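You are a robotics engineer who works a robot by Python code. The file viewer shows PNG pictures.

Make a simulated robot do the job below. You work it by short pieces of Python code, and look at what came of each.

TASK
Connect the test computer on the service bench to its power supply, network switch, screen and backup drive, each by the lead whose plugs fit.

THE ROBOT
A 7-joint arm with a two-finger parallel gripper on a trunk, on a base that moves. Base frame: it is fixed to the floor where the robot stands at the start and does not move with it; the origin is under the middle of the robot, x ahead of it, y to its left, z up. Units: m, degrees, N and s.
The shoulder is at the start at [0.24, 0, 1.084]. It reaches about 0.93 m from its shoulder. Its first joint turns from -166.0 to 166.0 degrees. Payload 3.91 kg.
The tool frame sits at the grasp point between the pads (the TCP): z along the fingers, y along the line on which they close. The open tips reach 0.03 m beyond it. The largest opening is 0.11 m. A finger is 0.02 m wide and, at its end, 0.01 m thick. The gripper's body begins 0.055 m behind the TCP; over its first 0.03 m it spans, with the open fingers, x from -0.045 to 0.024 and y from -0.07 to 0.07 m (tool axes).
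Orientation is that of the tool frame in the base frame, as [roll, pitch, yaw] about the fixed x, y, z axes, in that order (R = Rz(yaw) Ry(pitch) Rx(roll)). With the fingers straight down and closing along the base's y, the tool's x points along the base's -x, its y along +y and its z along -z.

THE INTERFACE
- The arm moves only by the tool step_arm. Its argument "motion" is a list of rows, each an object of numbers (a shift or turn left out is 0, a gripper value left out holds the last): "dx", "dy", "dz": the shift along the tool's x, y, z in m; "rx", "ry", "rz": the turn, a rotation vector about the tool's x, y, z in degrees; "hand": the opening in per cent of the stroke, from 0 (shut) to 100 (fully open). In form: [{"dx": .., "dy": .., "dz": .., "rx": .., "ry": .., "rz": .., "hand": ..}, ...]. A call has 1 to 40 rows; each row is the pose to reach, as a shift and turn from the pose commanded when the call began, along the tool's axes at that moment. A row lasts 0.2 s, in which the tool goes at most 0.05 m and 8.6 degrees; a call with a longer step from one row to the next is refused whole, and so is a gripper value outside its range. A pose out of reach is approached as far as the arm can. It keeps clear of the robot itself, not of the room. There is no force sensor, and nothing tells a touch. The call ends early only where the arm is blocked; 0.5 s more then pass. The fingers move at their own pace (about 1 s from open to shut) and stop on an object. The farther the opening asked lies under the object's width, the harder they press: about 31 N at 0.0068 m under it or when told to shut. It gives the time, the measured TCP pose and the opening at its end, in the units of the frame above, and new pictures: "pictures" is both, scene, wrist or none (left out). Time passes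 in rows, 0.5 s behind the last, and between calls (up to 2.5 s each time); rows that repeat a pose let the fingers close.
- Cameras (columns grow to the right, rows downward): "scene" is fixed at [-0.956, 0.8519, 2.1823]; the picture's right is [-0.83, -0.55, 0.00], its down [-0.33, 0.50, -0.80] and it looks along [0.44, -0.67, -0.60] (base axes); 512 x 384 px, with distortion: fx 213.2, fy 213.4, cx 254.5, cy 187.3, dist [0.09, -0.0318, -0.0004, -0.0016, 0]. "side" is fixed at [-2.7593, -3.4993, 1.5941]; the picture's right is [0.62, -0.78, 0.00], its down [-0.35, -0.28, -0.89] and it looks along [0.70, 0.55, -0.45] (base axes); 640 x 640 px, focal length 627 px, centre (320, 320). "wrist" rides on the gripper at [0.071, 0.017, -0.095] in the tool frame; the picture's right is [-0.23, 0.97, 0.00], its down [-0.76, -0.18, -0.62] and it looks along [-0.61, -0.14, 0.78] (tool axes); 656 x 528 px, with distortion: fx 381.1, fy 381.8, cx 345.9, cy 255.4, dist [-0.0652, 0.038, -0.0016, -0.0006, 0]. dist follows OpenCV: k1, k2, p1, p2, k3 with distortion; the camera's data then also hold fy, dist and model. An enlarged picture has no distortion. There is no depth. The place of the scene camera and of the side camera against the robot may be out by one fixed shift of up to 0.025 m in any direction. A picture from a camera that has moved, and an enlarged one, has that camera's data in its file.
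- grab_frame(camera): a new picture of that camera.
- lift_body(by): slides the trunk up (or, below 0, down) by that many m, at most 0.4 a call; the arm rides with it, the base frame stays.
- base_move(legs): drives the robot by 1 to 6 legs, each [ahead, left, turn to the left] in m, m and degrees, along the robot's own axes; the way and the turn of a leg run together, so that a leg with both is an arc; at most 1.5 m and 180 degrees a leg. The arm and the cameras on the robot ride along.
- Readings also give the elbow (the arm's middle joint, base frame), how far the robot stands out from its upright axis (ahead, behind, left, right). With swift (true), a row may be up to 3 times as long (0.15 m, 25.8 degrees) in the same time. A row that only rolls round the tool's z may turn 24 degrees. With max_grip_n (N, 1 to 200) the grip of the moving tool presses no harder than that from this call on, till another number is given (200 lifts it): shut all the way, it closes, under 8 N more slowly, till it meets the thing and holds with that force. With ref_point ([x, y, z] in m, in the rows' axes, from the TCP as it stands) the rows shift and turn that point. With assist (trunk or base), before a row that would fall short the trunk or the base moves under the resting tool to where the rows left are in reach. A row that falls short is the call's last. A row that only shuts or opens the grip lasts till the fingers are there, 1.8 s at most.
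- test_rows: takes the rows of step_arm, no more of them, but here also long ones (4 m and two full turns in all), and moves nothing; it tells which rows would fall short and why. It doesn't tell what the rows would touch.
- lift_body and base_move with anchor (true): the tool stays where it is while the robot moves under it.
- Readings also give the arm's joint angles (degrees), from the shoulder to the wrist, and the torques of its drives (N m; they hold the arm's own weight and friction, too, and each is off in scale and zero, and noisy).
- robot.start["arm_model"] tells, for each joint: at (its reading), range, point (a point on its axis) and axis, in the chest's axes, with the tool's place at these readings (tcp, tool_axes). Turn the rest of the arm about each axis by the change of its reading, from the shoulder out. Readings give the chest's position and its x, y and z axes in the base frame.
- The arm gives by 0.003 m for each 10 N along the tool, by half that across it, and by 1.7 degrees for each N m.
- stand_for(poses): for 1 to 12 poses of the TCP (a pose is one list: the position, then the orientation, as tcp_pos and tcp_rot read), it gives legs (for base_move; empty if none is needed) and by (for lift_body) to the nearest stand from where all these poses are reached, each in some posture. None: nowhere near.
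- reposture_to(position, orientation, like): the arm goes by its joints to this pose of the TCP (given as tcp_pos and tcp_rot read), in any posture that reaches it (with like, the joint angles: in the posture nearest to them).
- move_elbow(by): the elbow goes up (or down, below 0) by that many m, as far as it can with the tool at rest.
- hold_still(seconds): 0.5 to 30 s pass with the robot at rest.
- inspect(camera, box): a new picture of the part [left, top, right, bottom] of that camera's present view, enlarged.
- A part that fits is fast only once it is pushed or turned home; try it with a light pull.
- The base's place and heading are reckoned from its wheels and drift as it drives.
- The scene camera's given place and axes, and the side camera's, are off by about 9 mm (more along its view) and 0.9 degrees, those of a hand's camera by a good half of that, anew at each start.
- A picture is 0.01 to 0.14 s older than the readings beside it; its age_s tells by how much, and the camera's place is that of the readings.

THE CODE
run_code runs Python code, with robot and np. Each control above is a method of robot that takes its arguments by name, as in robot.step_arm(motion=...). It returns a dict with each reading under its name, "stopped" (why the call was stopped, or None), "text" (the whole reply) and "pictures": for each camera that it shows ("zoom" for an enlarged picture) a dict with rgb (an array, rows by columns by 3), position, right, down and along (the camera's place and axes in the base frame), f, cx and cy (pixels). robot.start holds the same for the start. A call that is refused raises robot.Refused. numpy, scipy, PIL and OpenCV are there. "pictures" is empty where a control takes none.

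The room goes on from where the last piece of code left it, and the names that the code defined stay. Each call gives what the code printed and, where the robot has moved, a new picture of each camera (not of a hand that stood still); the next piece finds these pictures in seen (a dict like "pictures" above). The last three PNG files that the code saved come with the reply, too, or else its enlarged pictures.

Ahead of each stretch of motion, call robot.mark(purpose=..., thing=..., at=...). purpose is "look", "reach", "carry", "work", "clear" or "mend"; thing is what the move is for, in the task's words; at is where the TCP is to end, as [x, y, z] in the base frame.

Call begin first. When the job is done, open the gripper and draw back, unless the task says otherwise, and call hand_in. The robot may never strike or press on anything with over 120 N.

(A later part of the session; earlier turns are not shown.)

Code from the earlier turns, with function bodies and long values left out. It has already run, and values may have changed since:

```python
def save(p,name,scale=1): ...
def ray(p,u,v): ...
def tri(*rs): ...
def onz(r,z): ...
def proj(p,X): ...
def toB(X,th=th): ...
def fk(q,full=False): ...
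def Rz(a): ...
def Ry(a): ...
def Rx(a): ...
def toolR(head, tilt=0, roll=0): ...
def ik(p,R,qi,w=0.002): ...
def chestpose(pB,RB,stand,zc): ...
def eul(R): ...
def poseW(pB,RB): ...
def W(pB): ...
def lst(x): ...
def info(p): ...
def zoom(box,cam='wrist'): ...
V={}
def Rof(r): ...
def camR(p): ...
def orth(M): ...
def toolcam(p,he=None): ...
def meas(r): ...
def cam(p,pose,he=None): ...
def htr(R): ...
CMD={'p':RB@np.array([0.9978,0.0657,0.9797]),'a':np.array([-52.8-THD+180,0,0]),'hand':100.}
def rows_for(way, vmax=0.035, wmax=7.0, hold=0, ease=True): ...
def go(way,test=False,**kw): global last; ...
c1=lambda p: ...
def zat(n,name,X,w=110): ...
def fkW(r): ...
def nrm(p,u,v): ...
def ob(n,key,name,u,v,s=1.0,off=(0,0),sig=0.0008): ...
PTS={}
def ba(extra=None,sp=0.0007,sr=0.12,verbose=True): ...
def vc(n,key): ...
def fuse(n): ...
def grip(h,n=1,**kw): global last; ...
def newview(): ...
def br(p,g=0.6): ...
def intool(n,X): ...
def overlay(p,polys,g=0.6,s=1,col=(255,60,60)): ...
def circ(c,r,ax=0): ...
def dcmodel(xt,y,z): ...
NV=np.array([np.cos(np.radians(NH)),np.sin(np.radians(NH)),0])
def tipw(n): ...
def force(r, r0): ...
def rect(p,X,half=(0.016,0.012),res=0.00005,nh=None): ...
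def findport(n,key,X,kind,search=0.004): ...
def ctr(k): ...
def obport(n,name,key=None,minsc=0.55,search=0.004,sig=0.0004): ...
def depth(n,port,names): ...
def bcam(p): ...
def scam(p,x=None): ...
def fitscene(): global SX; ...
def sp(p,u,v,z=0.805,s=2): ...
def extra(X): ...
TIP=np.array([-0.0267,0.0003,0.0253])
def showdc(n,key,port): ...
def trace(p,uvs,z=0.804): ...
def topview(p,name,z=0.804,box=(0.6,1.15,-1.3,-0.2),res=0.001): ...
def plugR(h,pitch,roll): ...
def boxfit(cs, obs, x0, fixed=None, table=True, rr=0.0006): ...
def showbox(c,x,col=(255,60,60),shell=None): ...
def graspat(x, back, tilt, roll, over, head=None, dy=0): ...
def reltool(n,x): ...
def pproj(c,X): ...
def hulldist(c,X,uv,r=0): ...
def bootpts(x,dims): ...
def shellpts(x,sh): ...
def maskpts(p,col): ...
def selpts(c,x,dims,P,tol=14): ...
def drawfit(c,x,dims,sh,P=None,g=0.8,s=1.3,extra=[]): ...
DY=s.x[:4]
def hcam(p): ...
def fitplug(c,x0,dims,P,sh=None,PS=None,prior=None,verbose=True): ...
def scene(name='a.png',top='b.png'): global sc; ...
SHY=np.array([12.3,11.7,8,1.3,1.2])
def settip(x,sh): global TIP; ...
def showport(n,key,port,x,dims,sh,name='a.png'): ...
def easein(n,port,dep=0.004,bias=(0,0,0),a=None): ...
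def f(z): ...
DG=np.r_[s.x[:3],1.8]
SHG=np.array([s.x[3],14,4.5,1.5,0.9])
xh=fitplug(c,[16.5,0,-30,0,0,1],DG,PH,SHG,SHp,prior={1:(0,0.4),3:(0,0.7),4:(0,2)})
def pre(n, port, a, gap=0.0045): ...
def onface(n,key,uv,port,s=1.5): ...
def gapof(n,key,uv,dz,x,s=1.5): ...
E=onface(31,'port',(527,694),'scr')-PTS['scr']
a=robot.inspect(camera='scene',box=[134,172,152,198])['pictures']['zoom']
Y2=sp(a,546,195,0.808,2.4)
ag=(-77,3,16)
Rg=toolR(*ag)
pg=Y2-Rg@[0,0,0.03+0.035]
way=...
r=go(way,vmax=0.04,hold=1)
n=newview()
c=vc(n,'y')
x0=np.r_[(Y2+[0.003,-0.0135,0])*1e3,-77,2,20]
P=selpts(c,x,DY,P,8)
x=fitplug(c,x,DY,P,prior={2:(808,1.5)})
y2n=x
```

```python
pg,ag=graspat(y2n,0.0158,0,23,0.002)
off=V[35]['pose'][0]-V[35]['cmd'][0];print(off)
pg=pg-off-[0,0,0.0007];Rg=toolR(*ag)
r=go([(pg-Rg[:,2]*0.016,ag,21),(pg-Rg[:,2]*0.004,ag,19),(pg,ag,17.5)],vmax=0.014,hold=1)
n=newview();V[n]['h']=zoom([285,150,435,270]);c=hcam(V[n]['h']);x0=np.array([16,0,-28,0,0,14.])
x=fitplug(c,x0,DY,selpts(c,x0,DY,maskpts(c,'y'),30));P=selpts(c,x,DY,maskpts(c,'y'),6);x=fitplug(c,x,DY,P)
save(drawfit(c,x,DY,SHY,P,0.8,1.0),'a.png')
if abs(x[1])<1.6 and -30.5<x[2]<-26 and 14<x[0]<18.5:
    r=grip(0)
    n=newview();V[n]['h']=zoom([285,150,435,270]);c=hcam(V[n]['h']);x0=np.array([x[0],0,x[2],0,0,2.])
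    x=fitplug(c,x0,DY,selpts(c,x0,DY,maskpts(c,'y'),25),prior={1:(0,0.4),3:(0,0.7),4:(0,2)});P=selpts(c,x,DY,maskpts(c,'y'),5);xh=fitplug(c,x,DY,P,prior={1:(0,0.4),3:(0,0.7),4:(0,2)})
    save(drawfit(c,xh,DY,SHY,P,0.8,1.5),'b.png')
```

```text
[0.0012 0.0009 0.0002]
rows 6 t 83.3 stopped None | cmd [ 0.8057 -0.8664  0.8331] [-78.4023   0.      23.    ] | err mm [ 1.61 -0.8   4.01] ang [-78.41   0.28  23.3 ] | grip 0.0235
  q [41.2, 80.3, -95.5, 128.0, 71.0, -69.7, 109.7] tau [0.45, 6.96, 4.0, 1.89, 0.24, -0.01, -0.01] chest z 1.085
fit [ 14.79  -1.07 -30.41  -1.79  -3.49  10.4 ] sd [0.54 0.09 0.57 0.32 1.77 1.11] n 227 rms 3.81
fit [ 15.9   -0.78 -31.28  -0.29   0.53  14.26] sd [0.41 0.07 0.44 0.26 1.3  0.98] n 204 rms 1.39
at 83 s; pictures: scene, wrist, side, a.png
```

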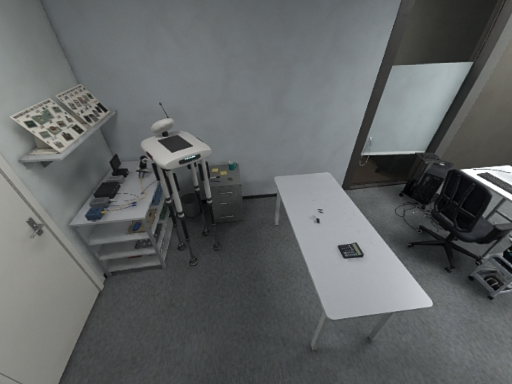

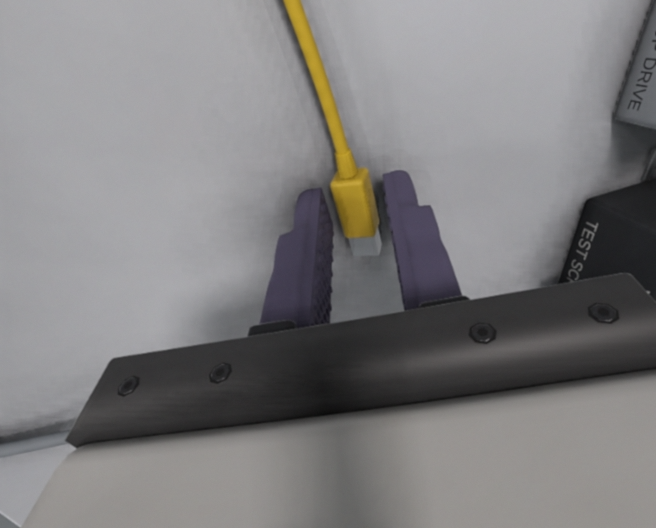

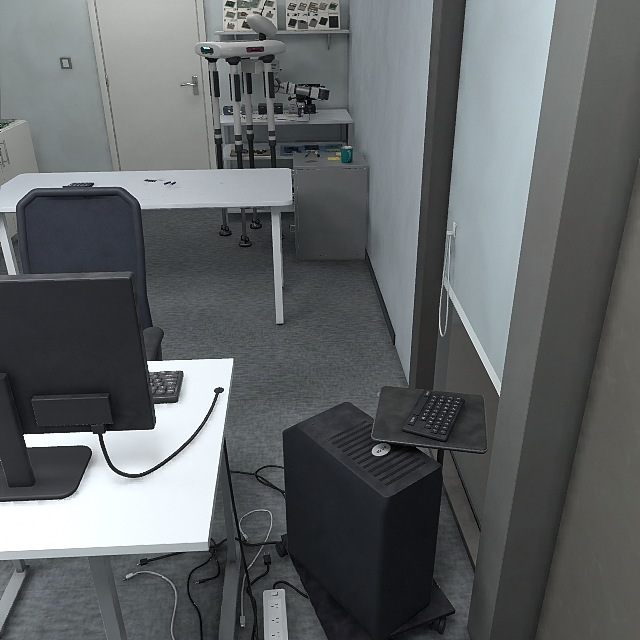

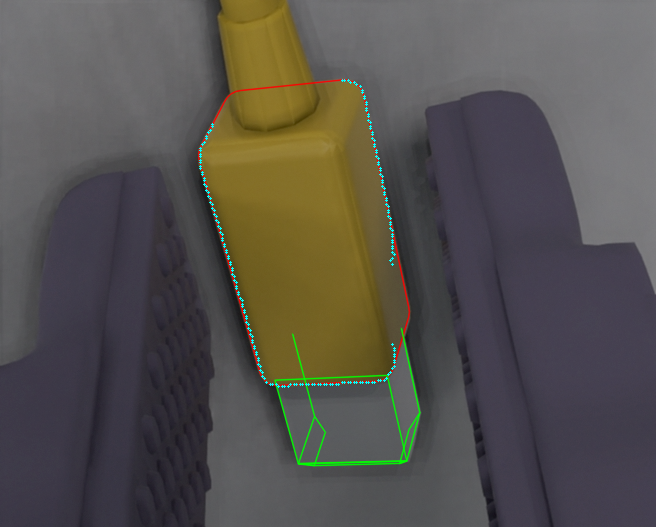

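```python
pg,ag=graspat(y2n,0.0158,0,21,0.0015)
pg=pg-off-[0,0,0.0003]+toolR(*ag)@[0,-0.0005,0]
r=go([(pg,ag,0)],hold=3,ease=False)
n=newview();V[n]['h']=zoom([285,150,435,270]);c=hcam(V[n]['h']);x0=np.array([16,0,-29,0,0,2.])
x=fitplug(c,x0,DY,selpts(c,x0,DY,maskpts(c,'y'),25),prior={1:(0,0.4),3:(0,0.7),4:(0,2)});P=selpts(c,x,DY,maskpts(c,'y'),5);xh=fitplug(c,x,DY,P,prior={1:(0,0.4),3:(0,0.7),4:(0,2)})
save(drawfit(c,xh,DY,SHY,P,0.8,1.5),'b.png')
```

```text
rows 4 t 84.2 stopped None | cmd [ 0.806  -0.8664  0.8341] [-78.4023   0.      21.    ] | err mm [0.99 0.25 1.65] ang [-78.21   0.09  21.3 ] | grip 0.0129
  q [40.0, 80.9, -95.3, 127.1, 72.3, -71.2, 109.8] tau [0.2, 7.26, 5.91, 1.56, -0.03, 0.17, 0.14] chest z 1.0849
fit [ 16.    -0.25 -29.8   -0.65  -1.24  -0.56] sd [0.33 0.09 0.31 0.32 1.62 0.69] n 78 rms 2.63
fit [ 15.94  -0.2  -29.73  -0.55  -1.34  -0.27] sd [0.33 0.09 0.3  0.31 1.59 0.7 ] n 77 rms 0.43
at 84 s; pictures: scene, wrist, side, b.png
```

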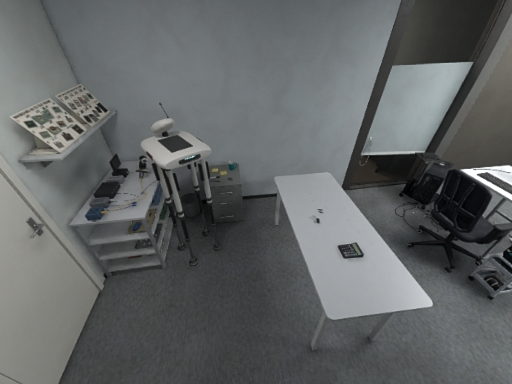

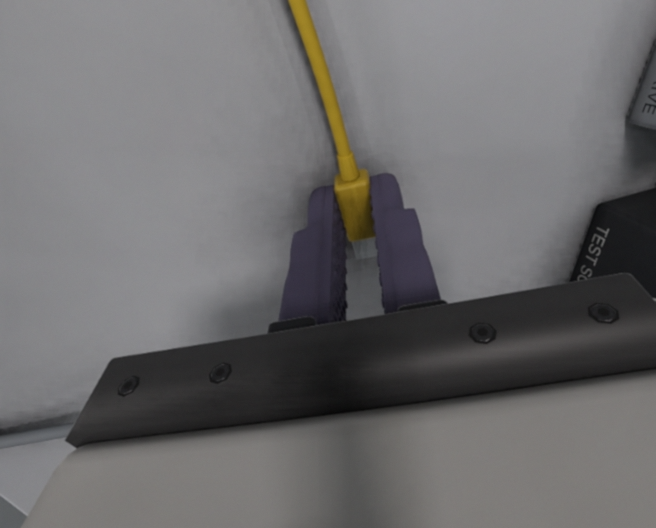

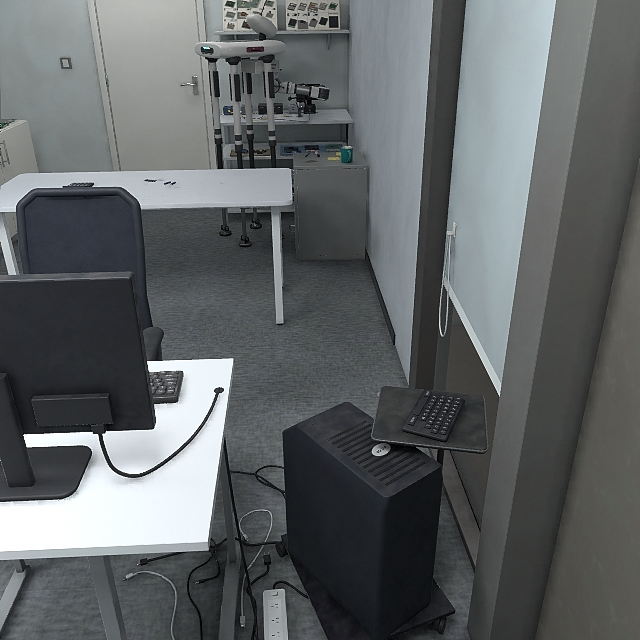

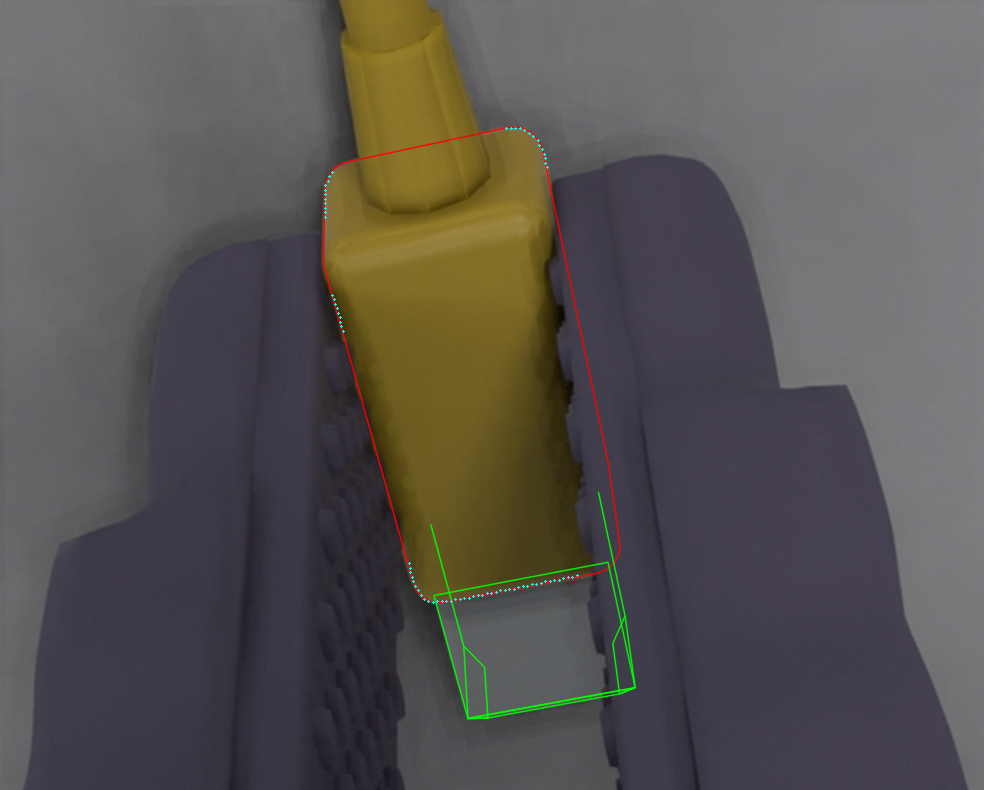

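```python
xh[4]=-0.7;settip(xh,SHY)
an=(1.3,0.3,0.2);tg=PTS['cLAN']-0.006*NV-toolR(*an)@TIP+[0.0,-0.0008,0.0004];print(tg)
robot.mark(purpose='carry',thing='network lead plug to the computer LAN port',at=lst(W(tg+NV*0.018)))
way=[(CMD['p']+[0.002,0,0.03],(-74,0,16),0),((0.865,-0.79,0.91),(-45,0,5),0),((0.90,-0.67,0.90),(-12,0,0),0),(tg-NV*0.02+[0,-0.002,0.003],an,0),(tg,an,0)]
r=go(way,vmax=0.03,hold=1)
n=newview();V[n]['port']=zoom([310,205,420,293]);obport(n,'cLAN','port',minsc=0.5)
for k in ('cVID','cUSB'): obport(n,k)
ba(extra=extra,verbose=False)
showport(n,'port','cLAN',xh,DY,SHY,'c.png')
scene('a.png','b.png')
```

```text
[ 0.9415 -0.6101  0.8652]
rows 18 t 88.0 stopped None | cmd [ 0.9415 -0.6101  0.8652] [1.3 0.3 0.2] | err mm [ 1.7  -0.4  -0.99] ang [1.19 0.4  0.1 ] | grip 0.0129
  q [-15.8, 90.0, -92.6, 96.7, 89.4, -87.1, 54.6] tau [0.45, 10.95, 7.37, 0.83, 0.13, 0.05, 0.08] chest z 1.088
   38 cLAN score 0.68 off mm [ 0.   -0.35  0.45]
   38 cVID score 0.73 off mm [0.   0.   0.35]
   38 cUSB score 0.95 off mm [-0.    0.35  0.35]
resid [6.41 0.94 0.13] plug angles [ 0.56 -0.32 -0.22]
at 88 s; pictures: scene, wrist, side, c.png, a.png, b.png
```

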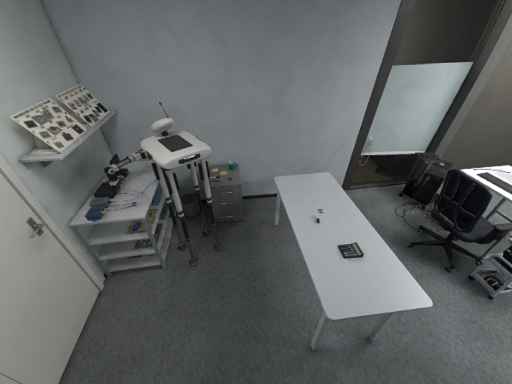

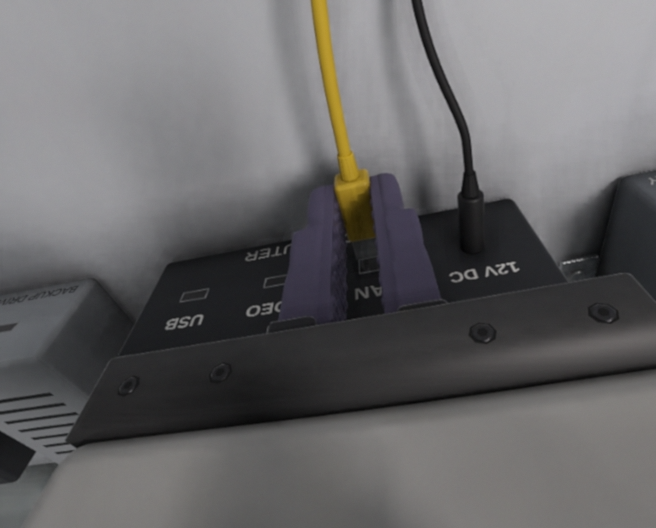

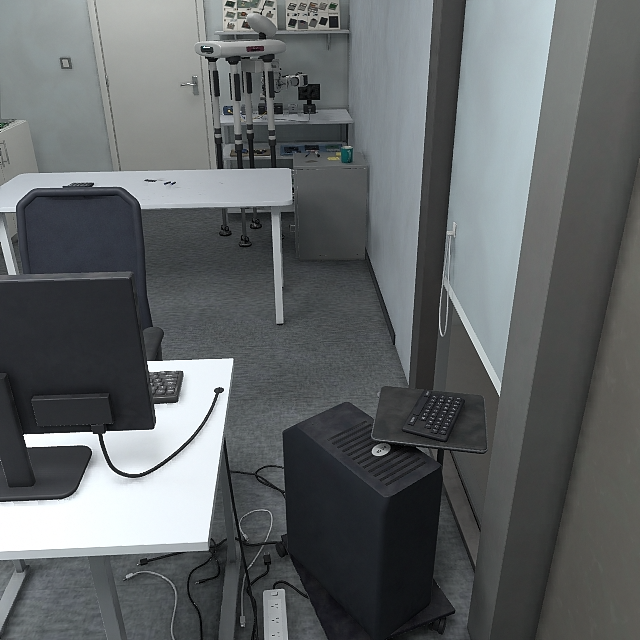

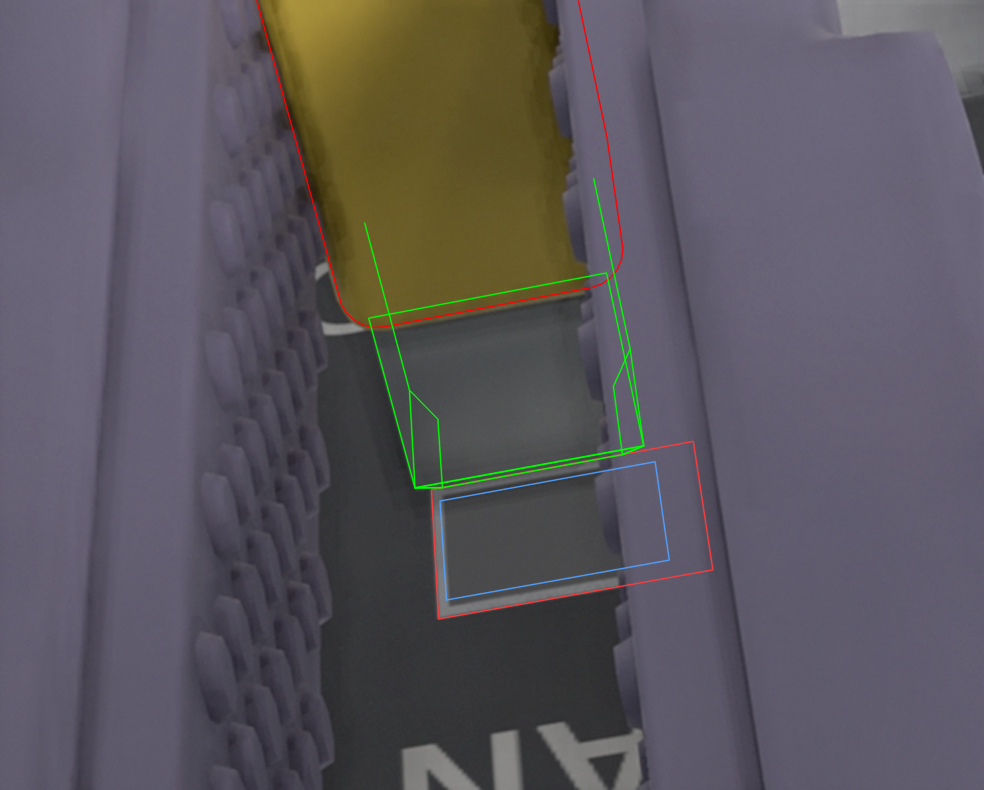

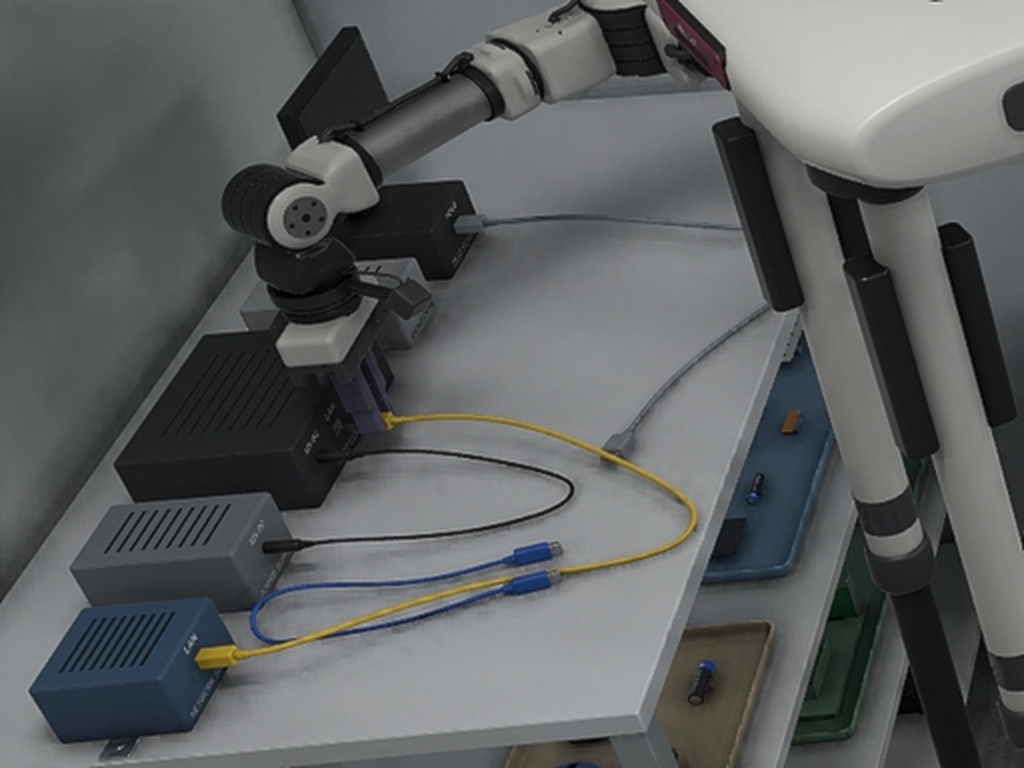

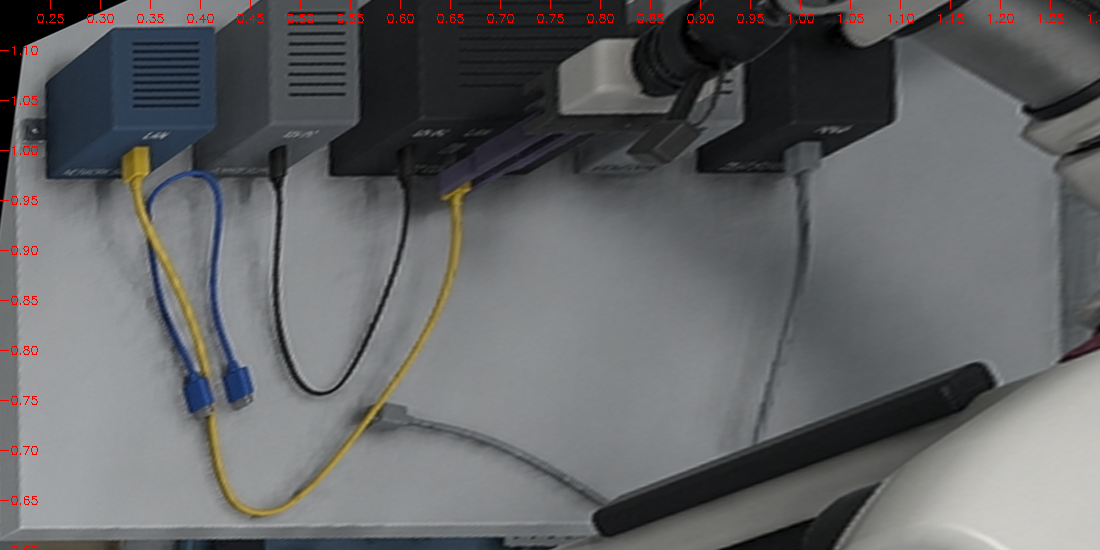

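```python
robot.mark(purpose='work',thing='push the network plug into the computer',at=lst(W(CMD['p']+NV*0.0185)))
r=easein(38,'cLAN',0.0048,(0,-0.0001,0.0001))
n=newview();F=force(r,V[38]['r']);print(F);V[n]['port']=zoom([310,195,420,283])
depth(n,'cLAN',('cUSB',))
save(br(V[n]['port'],0.6),'a.png',1.0)
```

```text
rows 5 t 89.3 stopped None | cmd [ 0.9527 -0.6092  0.8654] [1.3 0.3 0.2] | err mm [-0.71 -1.42  0.08] ang [ 1.09 -0.    0.1 ] | grip 0.0129
  q [-17.2, 89.9, -92.4, 93.9, 89.7, -87.6, 53.1] tau [0.11, 11.82, 8.76, -0.77, -0.66, 0.41, -0.04] chest z 1.088
[ 3.7 -0.3  1.2]
   39 cUSB score 0.92 off mm [ 0.01 -0.65  0.7 ]
view 39 depth mm 4.1 resid [-4.1  -0.01 -0.13] fit-cmd [-0.91  0.03 -0.24]
at 89 s; pictures: scene, wrist, side, a.png
```

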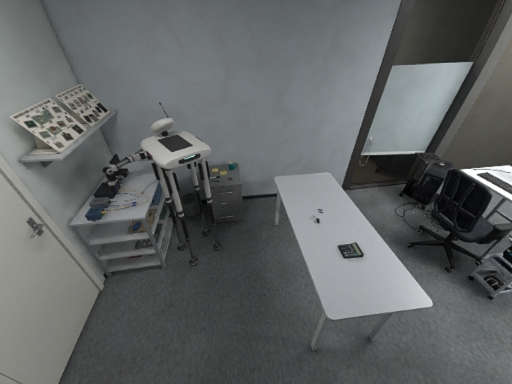

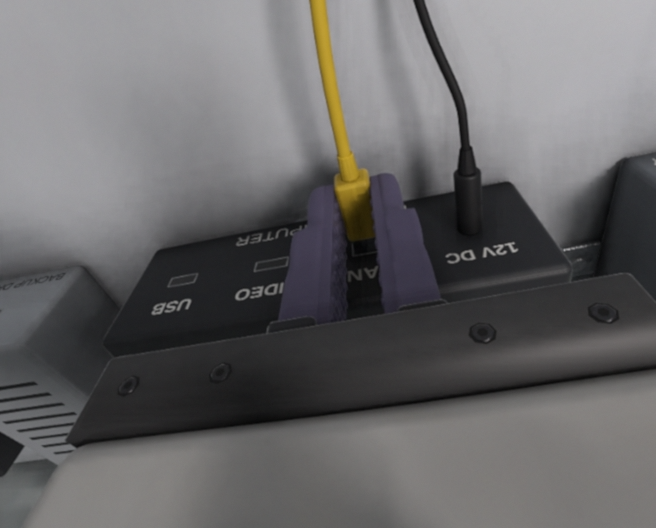

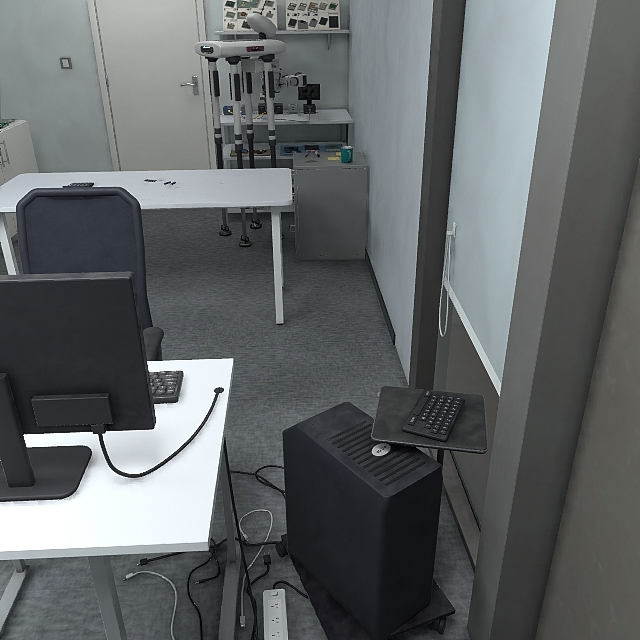

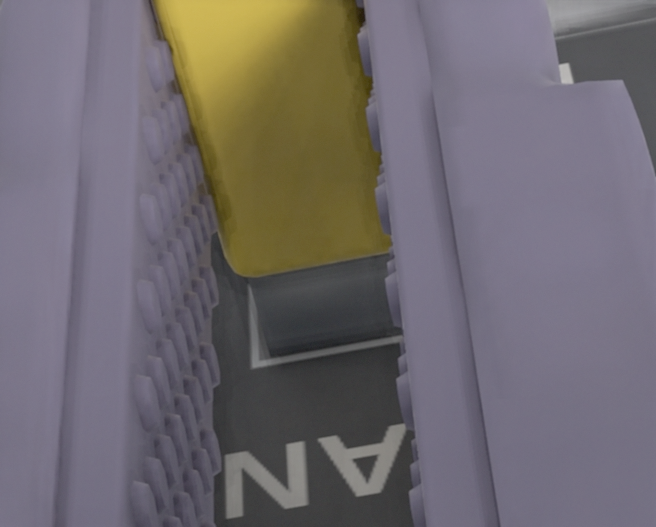

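```python
r=go([(CMD['p']+NV*0.0125,None,0)],vmax=0.004)
n=newview();print(force(r,V[38]['r']));V[n]['port']=zoom([310,195,420,283]);depth(n,'cLAN',('cUSB','cVID'))
if (tipw(n)-PTS['cLAN'])@NV>0.0117:
    back=(V[n]['cmd'][0]-V[n]['fit'][0])@NV+0.0017
    r=go([(CMD['p']-NV*back,None,0)],vmax=0.004)
    n=newview();print(force(r,V[38]['r']));V[n]['port']=zoom([310,195,420,283]);depth(n,'cLAN',('cUSB','cVID'))
save(np.hstack([br(V[n-1]['port'],0.7),br(V[n]['port'],0.7)]),'c.png')
a=robot.inspect(camera='scene',box=[126,185,152,212])['pictures']['zoom'];save(a,'a.png',2.4)
topview(scam(a),'b.png',box=(0.62,0.9,-0.8,-0.3),res=0.0004)
```

```text
rows 5 t 90.6 stopped None | cmd [ 0.9652 -0.609   0.8654] [1.3 0.3 0.2] | err mm [-4.83 -0.81 -0.02] ang [ 1.39 -0.4  -0.2 ] | grip 0.0129
  q [-18.4, 89.6, -92.3, 91.4, 89.8, -88.1, 51.5] tau [-1.71, 12.54, 9.7, -2.01, -1.92, 2.01, -0.12] chest z 1.0891
[12.2  2.5 -0.5]
   40 cUSB score 0.94 off mm [-0.    0.05  0.55]
   40 cVID score 0.9 off mm [ 0.   -0.15  0.2 ]
view 40 depth mm 12.46 resid [-12.46  -0.29  -0.1 ] fit-cmd [-4.84  0.14 -0.11]
rows 3 t 91.4 stopped None | cmd [ 0.9587 -0.6091  0.8654] [1.3 0.3 0.2] | err mm [ 1.21 -0.82 -0.32] ang [1.29 0.6  0.1 ] | grip 0.0129
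  q [-17.7, 89.6, -92.2, 92.6, 89.0, -87.4, 52.2] tau [-1.0, 11.47, 8.01, 2.54, 0.74, 0.17, -0.02] chest z 1.0877
[-2.2  2.1  2.4]
   41 cUSB score 0.91 off mm [ 0.   -0.35  0.2 ]
   41 cVID score 0.9 off mm [ 0.01 -0.4   0.2 ]
view 41 depth mm 12.93 resid [-12.93  -0.18   0.09] fit-cmd [ 1.66 -0.01 -0.79]
at 91 s; pictures: scene, wrist, side, c.png, a.png, b.png
```

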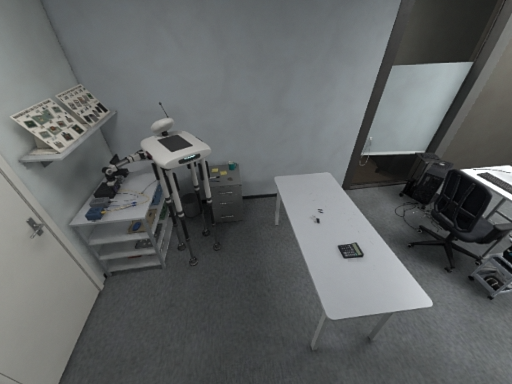

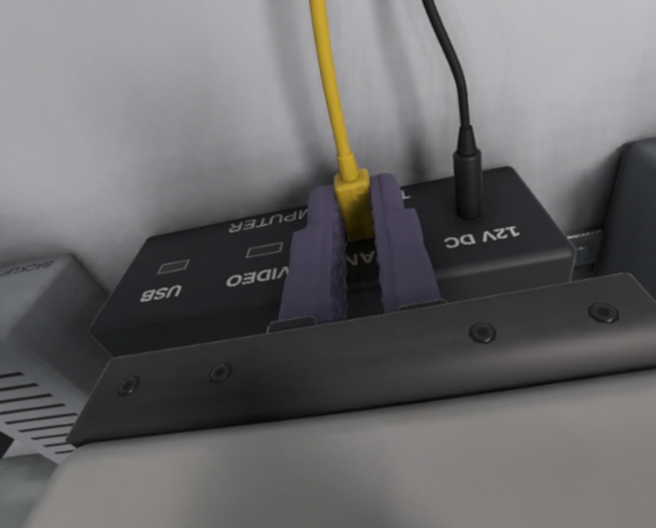

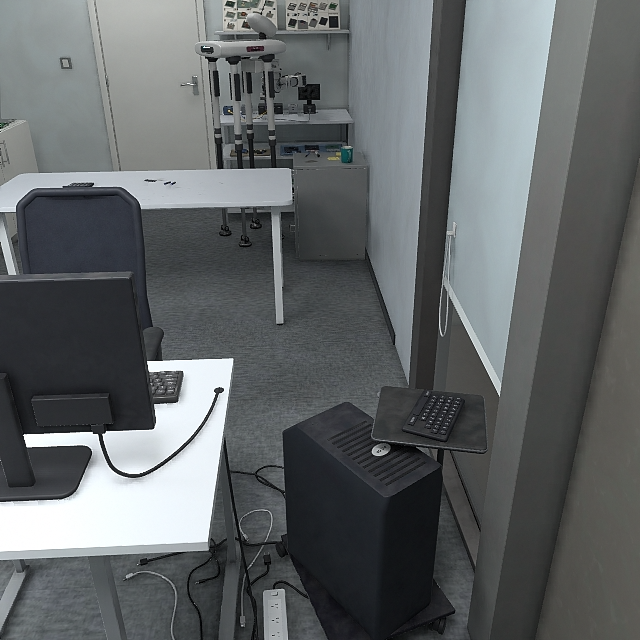

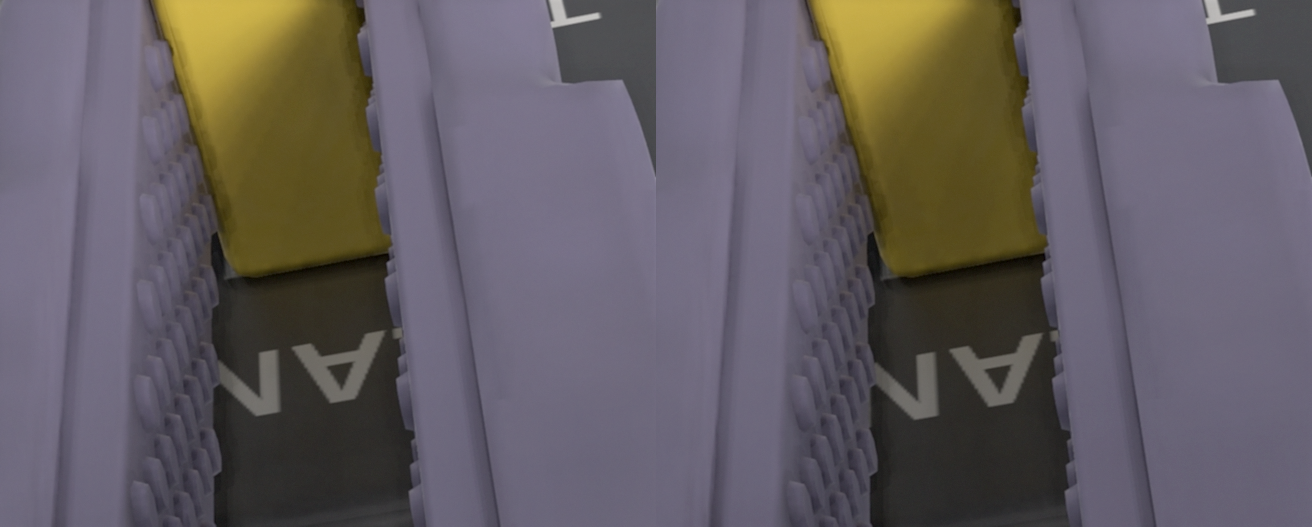

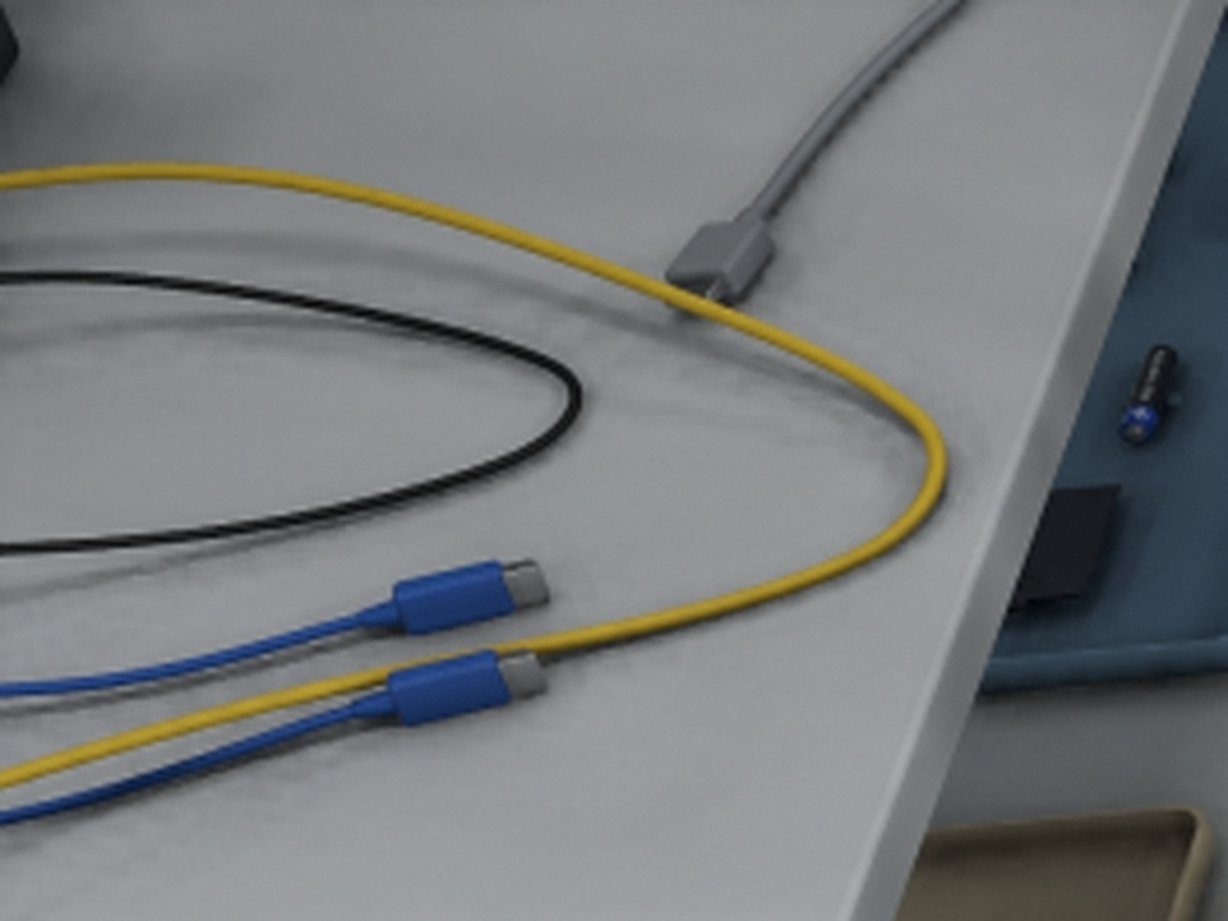

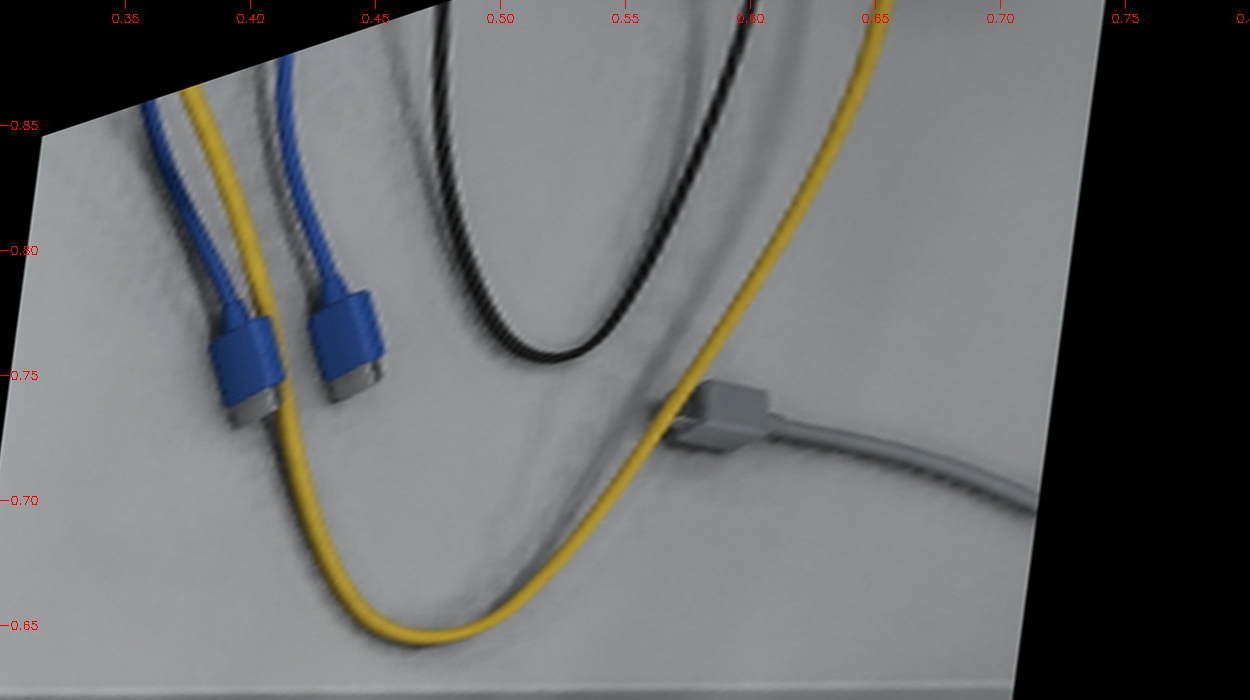

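```python
B_=sp(a,722,258,0.806,2.4);print(B_,sp(a,757,212,0.805,2.4),sp(a,800,160,0.803,2.4))
robot.mark(purpose='clear',thing='network plug in the computer',at=lst(W(CMD['p']+[-0.005,0,0.03])))
r=go([(CMD['p']+NV*0.0015,None,24)],hold=1)
robot.mark(purpose='reach',thing='screen lead, plug for the computer',at=lst(W(B_+[0.003,0,0.027])))
ag=(83,0,8);Rg=toolR(*ag);pg=B_-Rg@[0,0,0.03+0.038]
way=[(CMD['p']+[-0.006,0,0.028],(2,0,0),24),((0.86,-0.61,0.905),(40,0,3),28),(pg+[0.02,-0.003,0.015],(75,0,7),30),(pg,ag,30)]
r=go(way,vmax=0.04,hold=1)
n=newview()
a1=zat(n,'B',B_+[0,0.003,0],140);save(br(a1,0.9),'a.png',1.5);print(n)
```

```text
[ 0.7326 -0.5865  0.806 ] [ 0.729  -0.6097  0.805 ] [ 0.7244 -0.6375  0.803 ]
rows 3 t 92.4 stopped None | cmd [ 0.9602 -0.6091  0.8654] [1.3 0.3 0.2] | err mm [ 0.72  1.07 -0.02] ang [1.29 0.7  0.2 ] | grip 0.027
  q [-17.9, 89.6, -92.1, 92.6, 89.0, -87.5, 52.3] tau [0.35, 11.21, 7.04, 0.82, 0.19, 0.02, 0.04] chest z 1.0878
rows 17 t 96.0 stopped None | cmd [ 0.742  -0.5877  0.8733] [83.  0.  8.] | err mm [-0.35 -1.06 -0.44] ang [83.09 -0.    7.8 ] | grip 0.0318
  q [-5.2, 87.2, -90.5, 130.4, 95.4, -92.0, -4.2] tau [-0.07, 7.43, 5.61, 0.82, 0.28, 0.07, 0.14] chest z 1.0868
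42
at 96 s; pictures: scene, wrist, side, a.png
```

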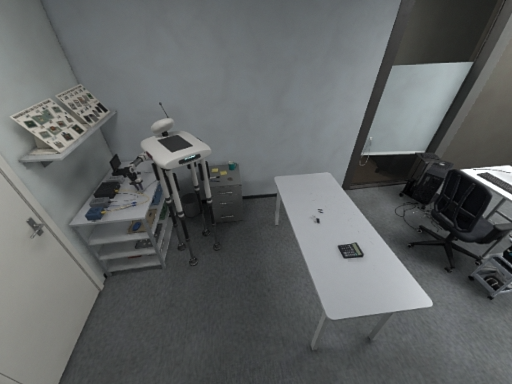

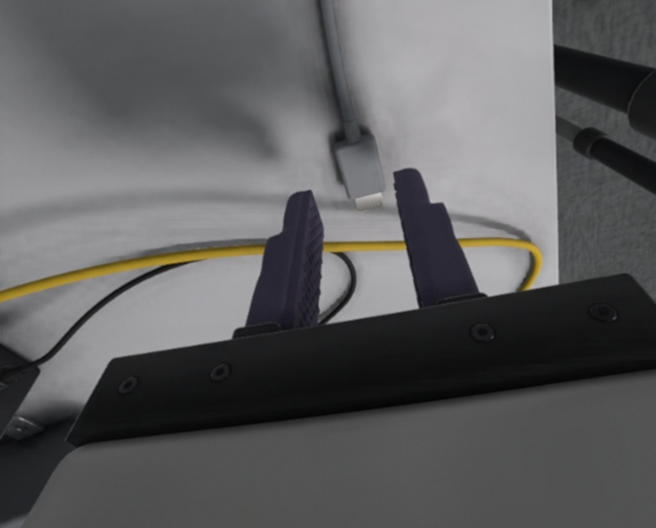

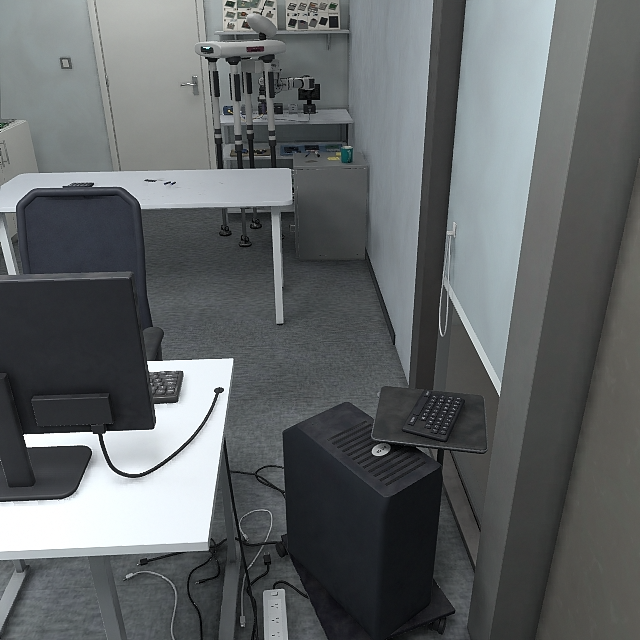

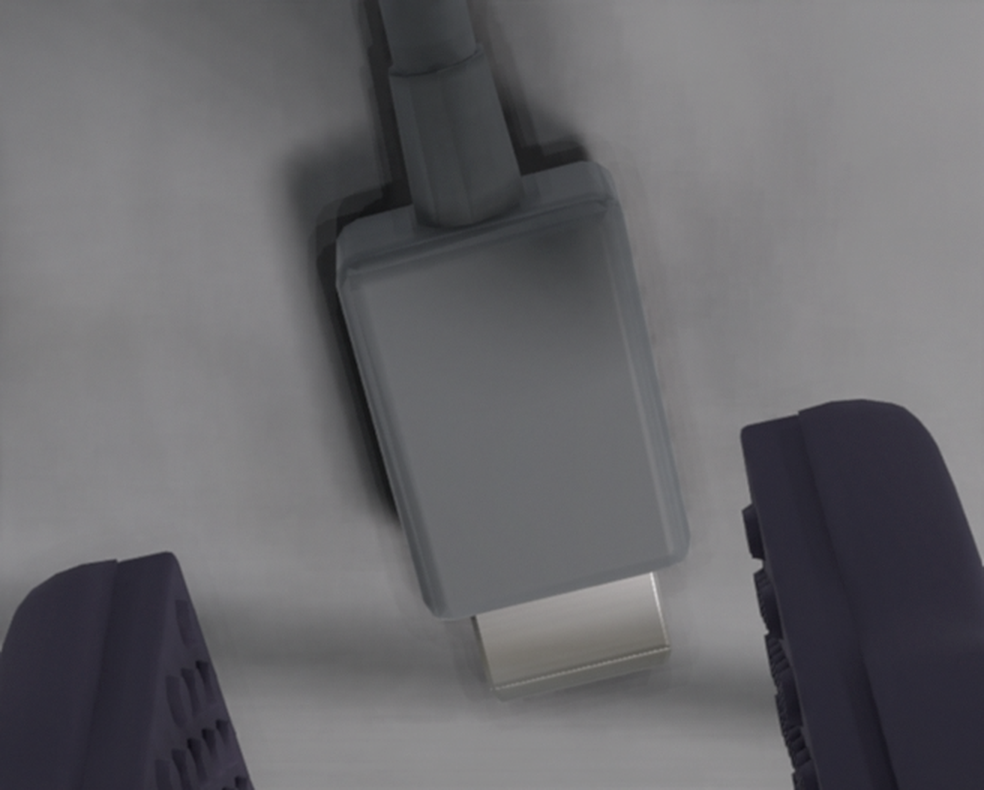

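```python
c=vc(42,'B')
PB=np.array([(336,285),(337,245),(345,228),(360,218),(405,206),(535,172),(580,162),(600,166),(613,185),(635,270),(660,395),(688,530),(687,552),(674,565),(560,592),(452,618),(433,612),(415,565),(375,430),(350,335)])/1.5
SB=np.array([(471,620),(481,660),(491,692),(504,700),(580,682),(664,663),(671,650),(664,610),(656,576)])/1.5
gB=fitplug(c,[733,-571,805,80,1,5],DG,PB,SHG,SB,prior={2:(805.3,1.5)})
print('low',bootpts(gB,DG)[:,2].min()-0.0018)
save(drawfit(c,gB,DG,SHG,PB,0.9,1.0),'a.png')
```

```text
fit [ 732.38 -569.34  806.67   83.66    0.74    5.98] sd [0.05 0.24 0.38 0.17 0.92 0.75] n 20 rms 0.84
low 0.8005653380735542
at 96 s; pictures: a.png
```

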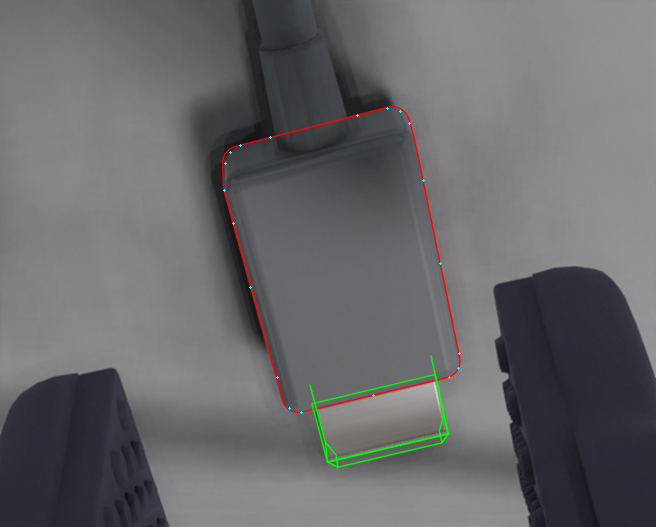

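```python
gB2=gB.copy();gB2[2]-=0.7;gB2[1]+=0.3
pg,ag=graspat(gB2,0.016,0.5,2.5,0.0033)
off=V[42]['pose'][0]-V[42]['cmd'][0];print(off)
pg=pg-off*0.6-[0,0,0.0005];Rg=toolR(*ag)
r=go([(pg-Rg[:,2]*0.018,ag,27),(pg,ag,26)],vmax=0.016,hold=1)
r=grip(0)
n=newview();V[n]['h']=zoom([285,150,435,270]);save(br(V[n]['h'],0.9),'a.png',1.5);print(n,reltool(n,gB))
```

```text
[-0.0001 -0.0003 -0.0007]
rows 6 t 97.4 stopped None | cmd [ 0.7318 -0.5851  0.8323] [83.6564  0.5     2.5   ] | err mm [ 0.26 -0.02 -0.25] ang [83.59  0.6   2.3 ] | grip 0.0288
  q [-4.6, 85.4, -97.4, 134.7, 83.9, -87.6, -0.8] tau [-0.38, 7.54, 5.68, 1.59, 0.16, -0.02, 0.11] chest z 1.089
t 98.2 grip 0.0191 None err [ 0.32  0.06 -0.25] [83.59  0.6   2.3 ] tau [-0.38, 7.2, 5.88, 1.25, 0.22, -0.04, 0.05]
43 (array([-14.6641,   0.3965,  25.7187]), array([0.0443, 0.2028, 3.6874]))
at 98 s; pictures: scene, wrist, side, a.png
```

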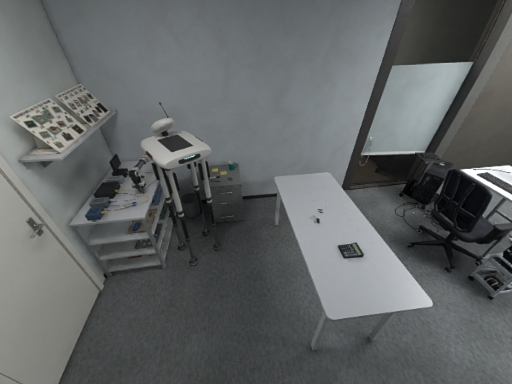

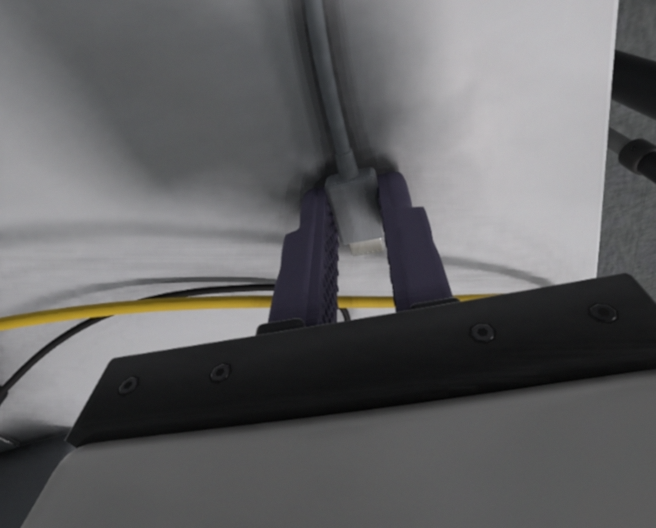

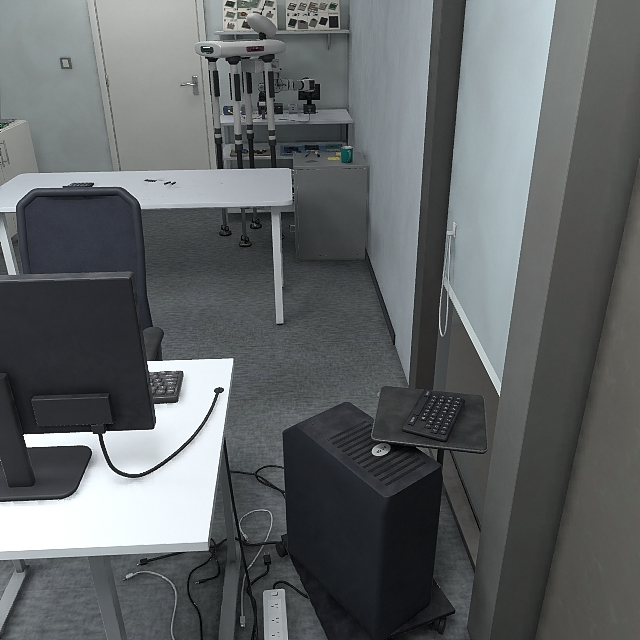

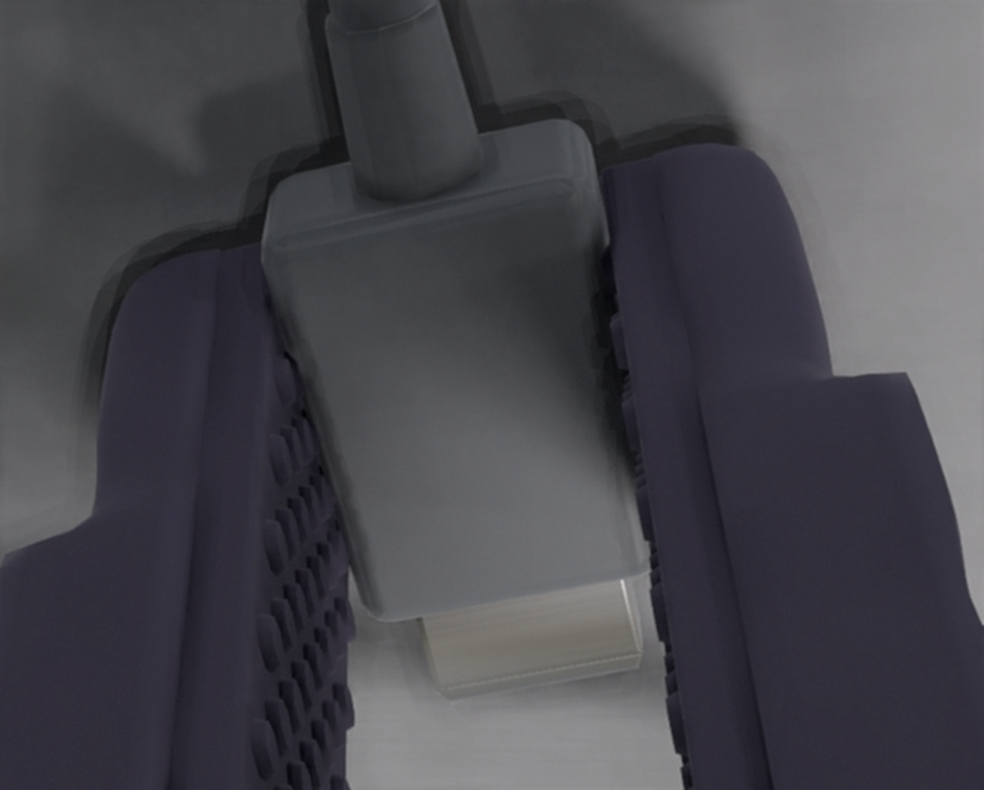

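```python
c=hcam(V[43]['h'])
PH=np.array([(262,250),(268,205),(276,184),(292,175),(340,164),(495,129),(545,120),(570,121),(588,140),(598,180),(352,565),(366,605),(385,622),(500,602),(600,584),(645,574)])/1.5
SHp=np.array([(420,620),(431,660),(440,690),(453,700),(540,685),(632,669),(641,658),(635,610),(630,585)])/1.5
xh=fitplug(c,[15,0,-26,0,0,1],DG,PH,SHG,SHp,prior={1:(0,0.4),3:(0,0.7),4:(0,2)})
save(drawfit(c,xh,DG,SHG,PH,0.9,1.0),'b.png')
settip(xh,SHG);print(TIP)
an=(0.8-0.8*xh[3],-0.6*xh[4]-0.3,-0.6*xh[5]);tg=PTS['cVID']-0.006*NV-toolR(*an)@TIP+[0.0,0.0,0.0005];print(tg,an)
robot.mark(purpose='carry',thing='screen lead plug to the computer VIDEO port',at=lst(W(tg+NV*0.015)))
way=[(CMD['p']+[0.003,-0.014,0.02],(80,0,2),0),((0.80,-0.645,0.885),(50,0,0),0),((0.88,-0.66,0.878),(14,0,0),0),(tg-NV*0.02+[0,-0.001,0.002],an,0),(tg,an,0)]
r=go(way,vmax=0.03,hold=1)
n=newview();V[n]['port']=zoom([310,205,420,293]);obport(n,'cVID','port',minsc=0.5)
obport(n,'cUSB')
ba(extra=extra,verbose=False)
showport(n,'port','cVID',xh,DG,SHG,'c.png')
scene('a.png',None)
```

```text
fit [ 13.95   0.05 -24.44  -0.29   0.82  -0.1 ] sd [0.31 0.09 0.43 0.2  0.81 0.75] n 16 rms 1.01
[-0.0232 -0.      0.0243]
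[ 0.9475 -0.6554  0.8603] (np.float64(1.0340666271988415), np.float64(-0.7913552232606209), np.float64(0.059287877989797594))
rows 17 t 101.9 stopped None | cmd [ 0.9475 -0.6554  0.8603] [ 1.0341 -0.7914  0.0593] | err mm [ 1.06 -0.12  2.23] ang [ 1.19 -0.5   0.1 ] | grip 0.019
  q [-11.6, 88.2, -90.9, 95.4, 88.4, -89.6, 48.9] tau [0.19, 11.3, 6.96, 1.17, 0.22, -0.05, 0.16] chest z 1.0837
   44 cVID score 0.86 off mm [ 0.01 -0.45 -0.2 ]
   44 cUSB score 0.73 off mm [ 0.01 -0.75 -0.3 ]
resid [ 5.16 -0.4  -1.73] plug angles [ 0.95  0.39 -0.15]
at 102 s; pictures: scene, wrist, side, b.png, c.png, a.png
```

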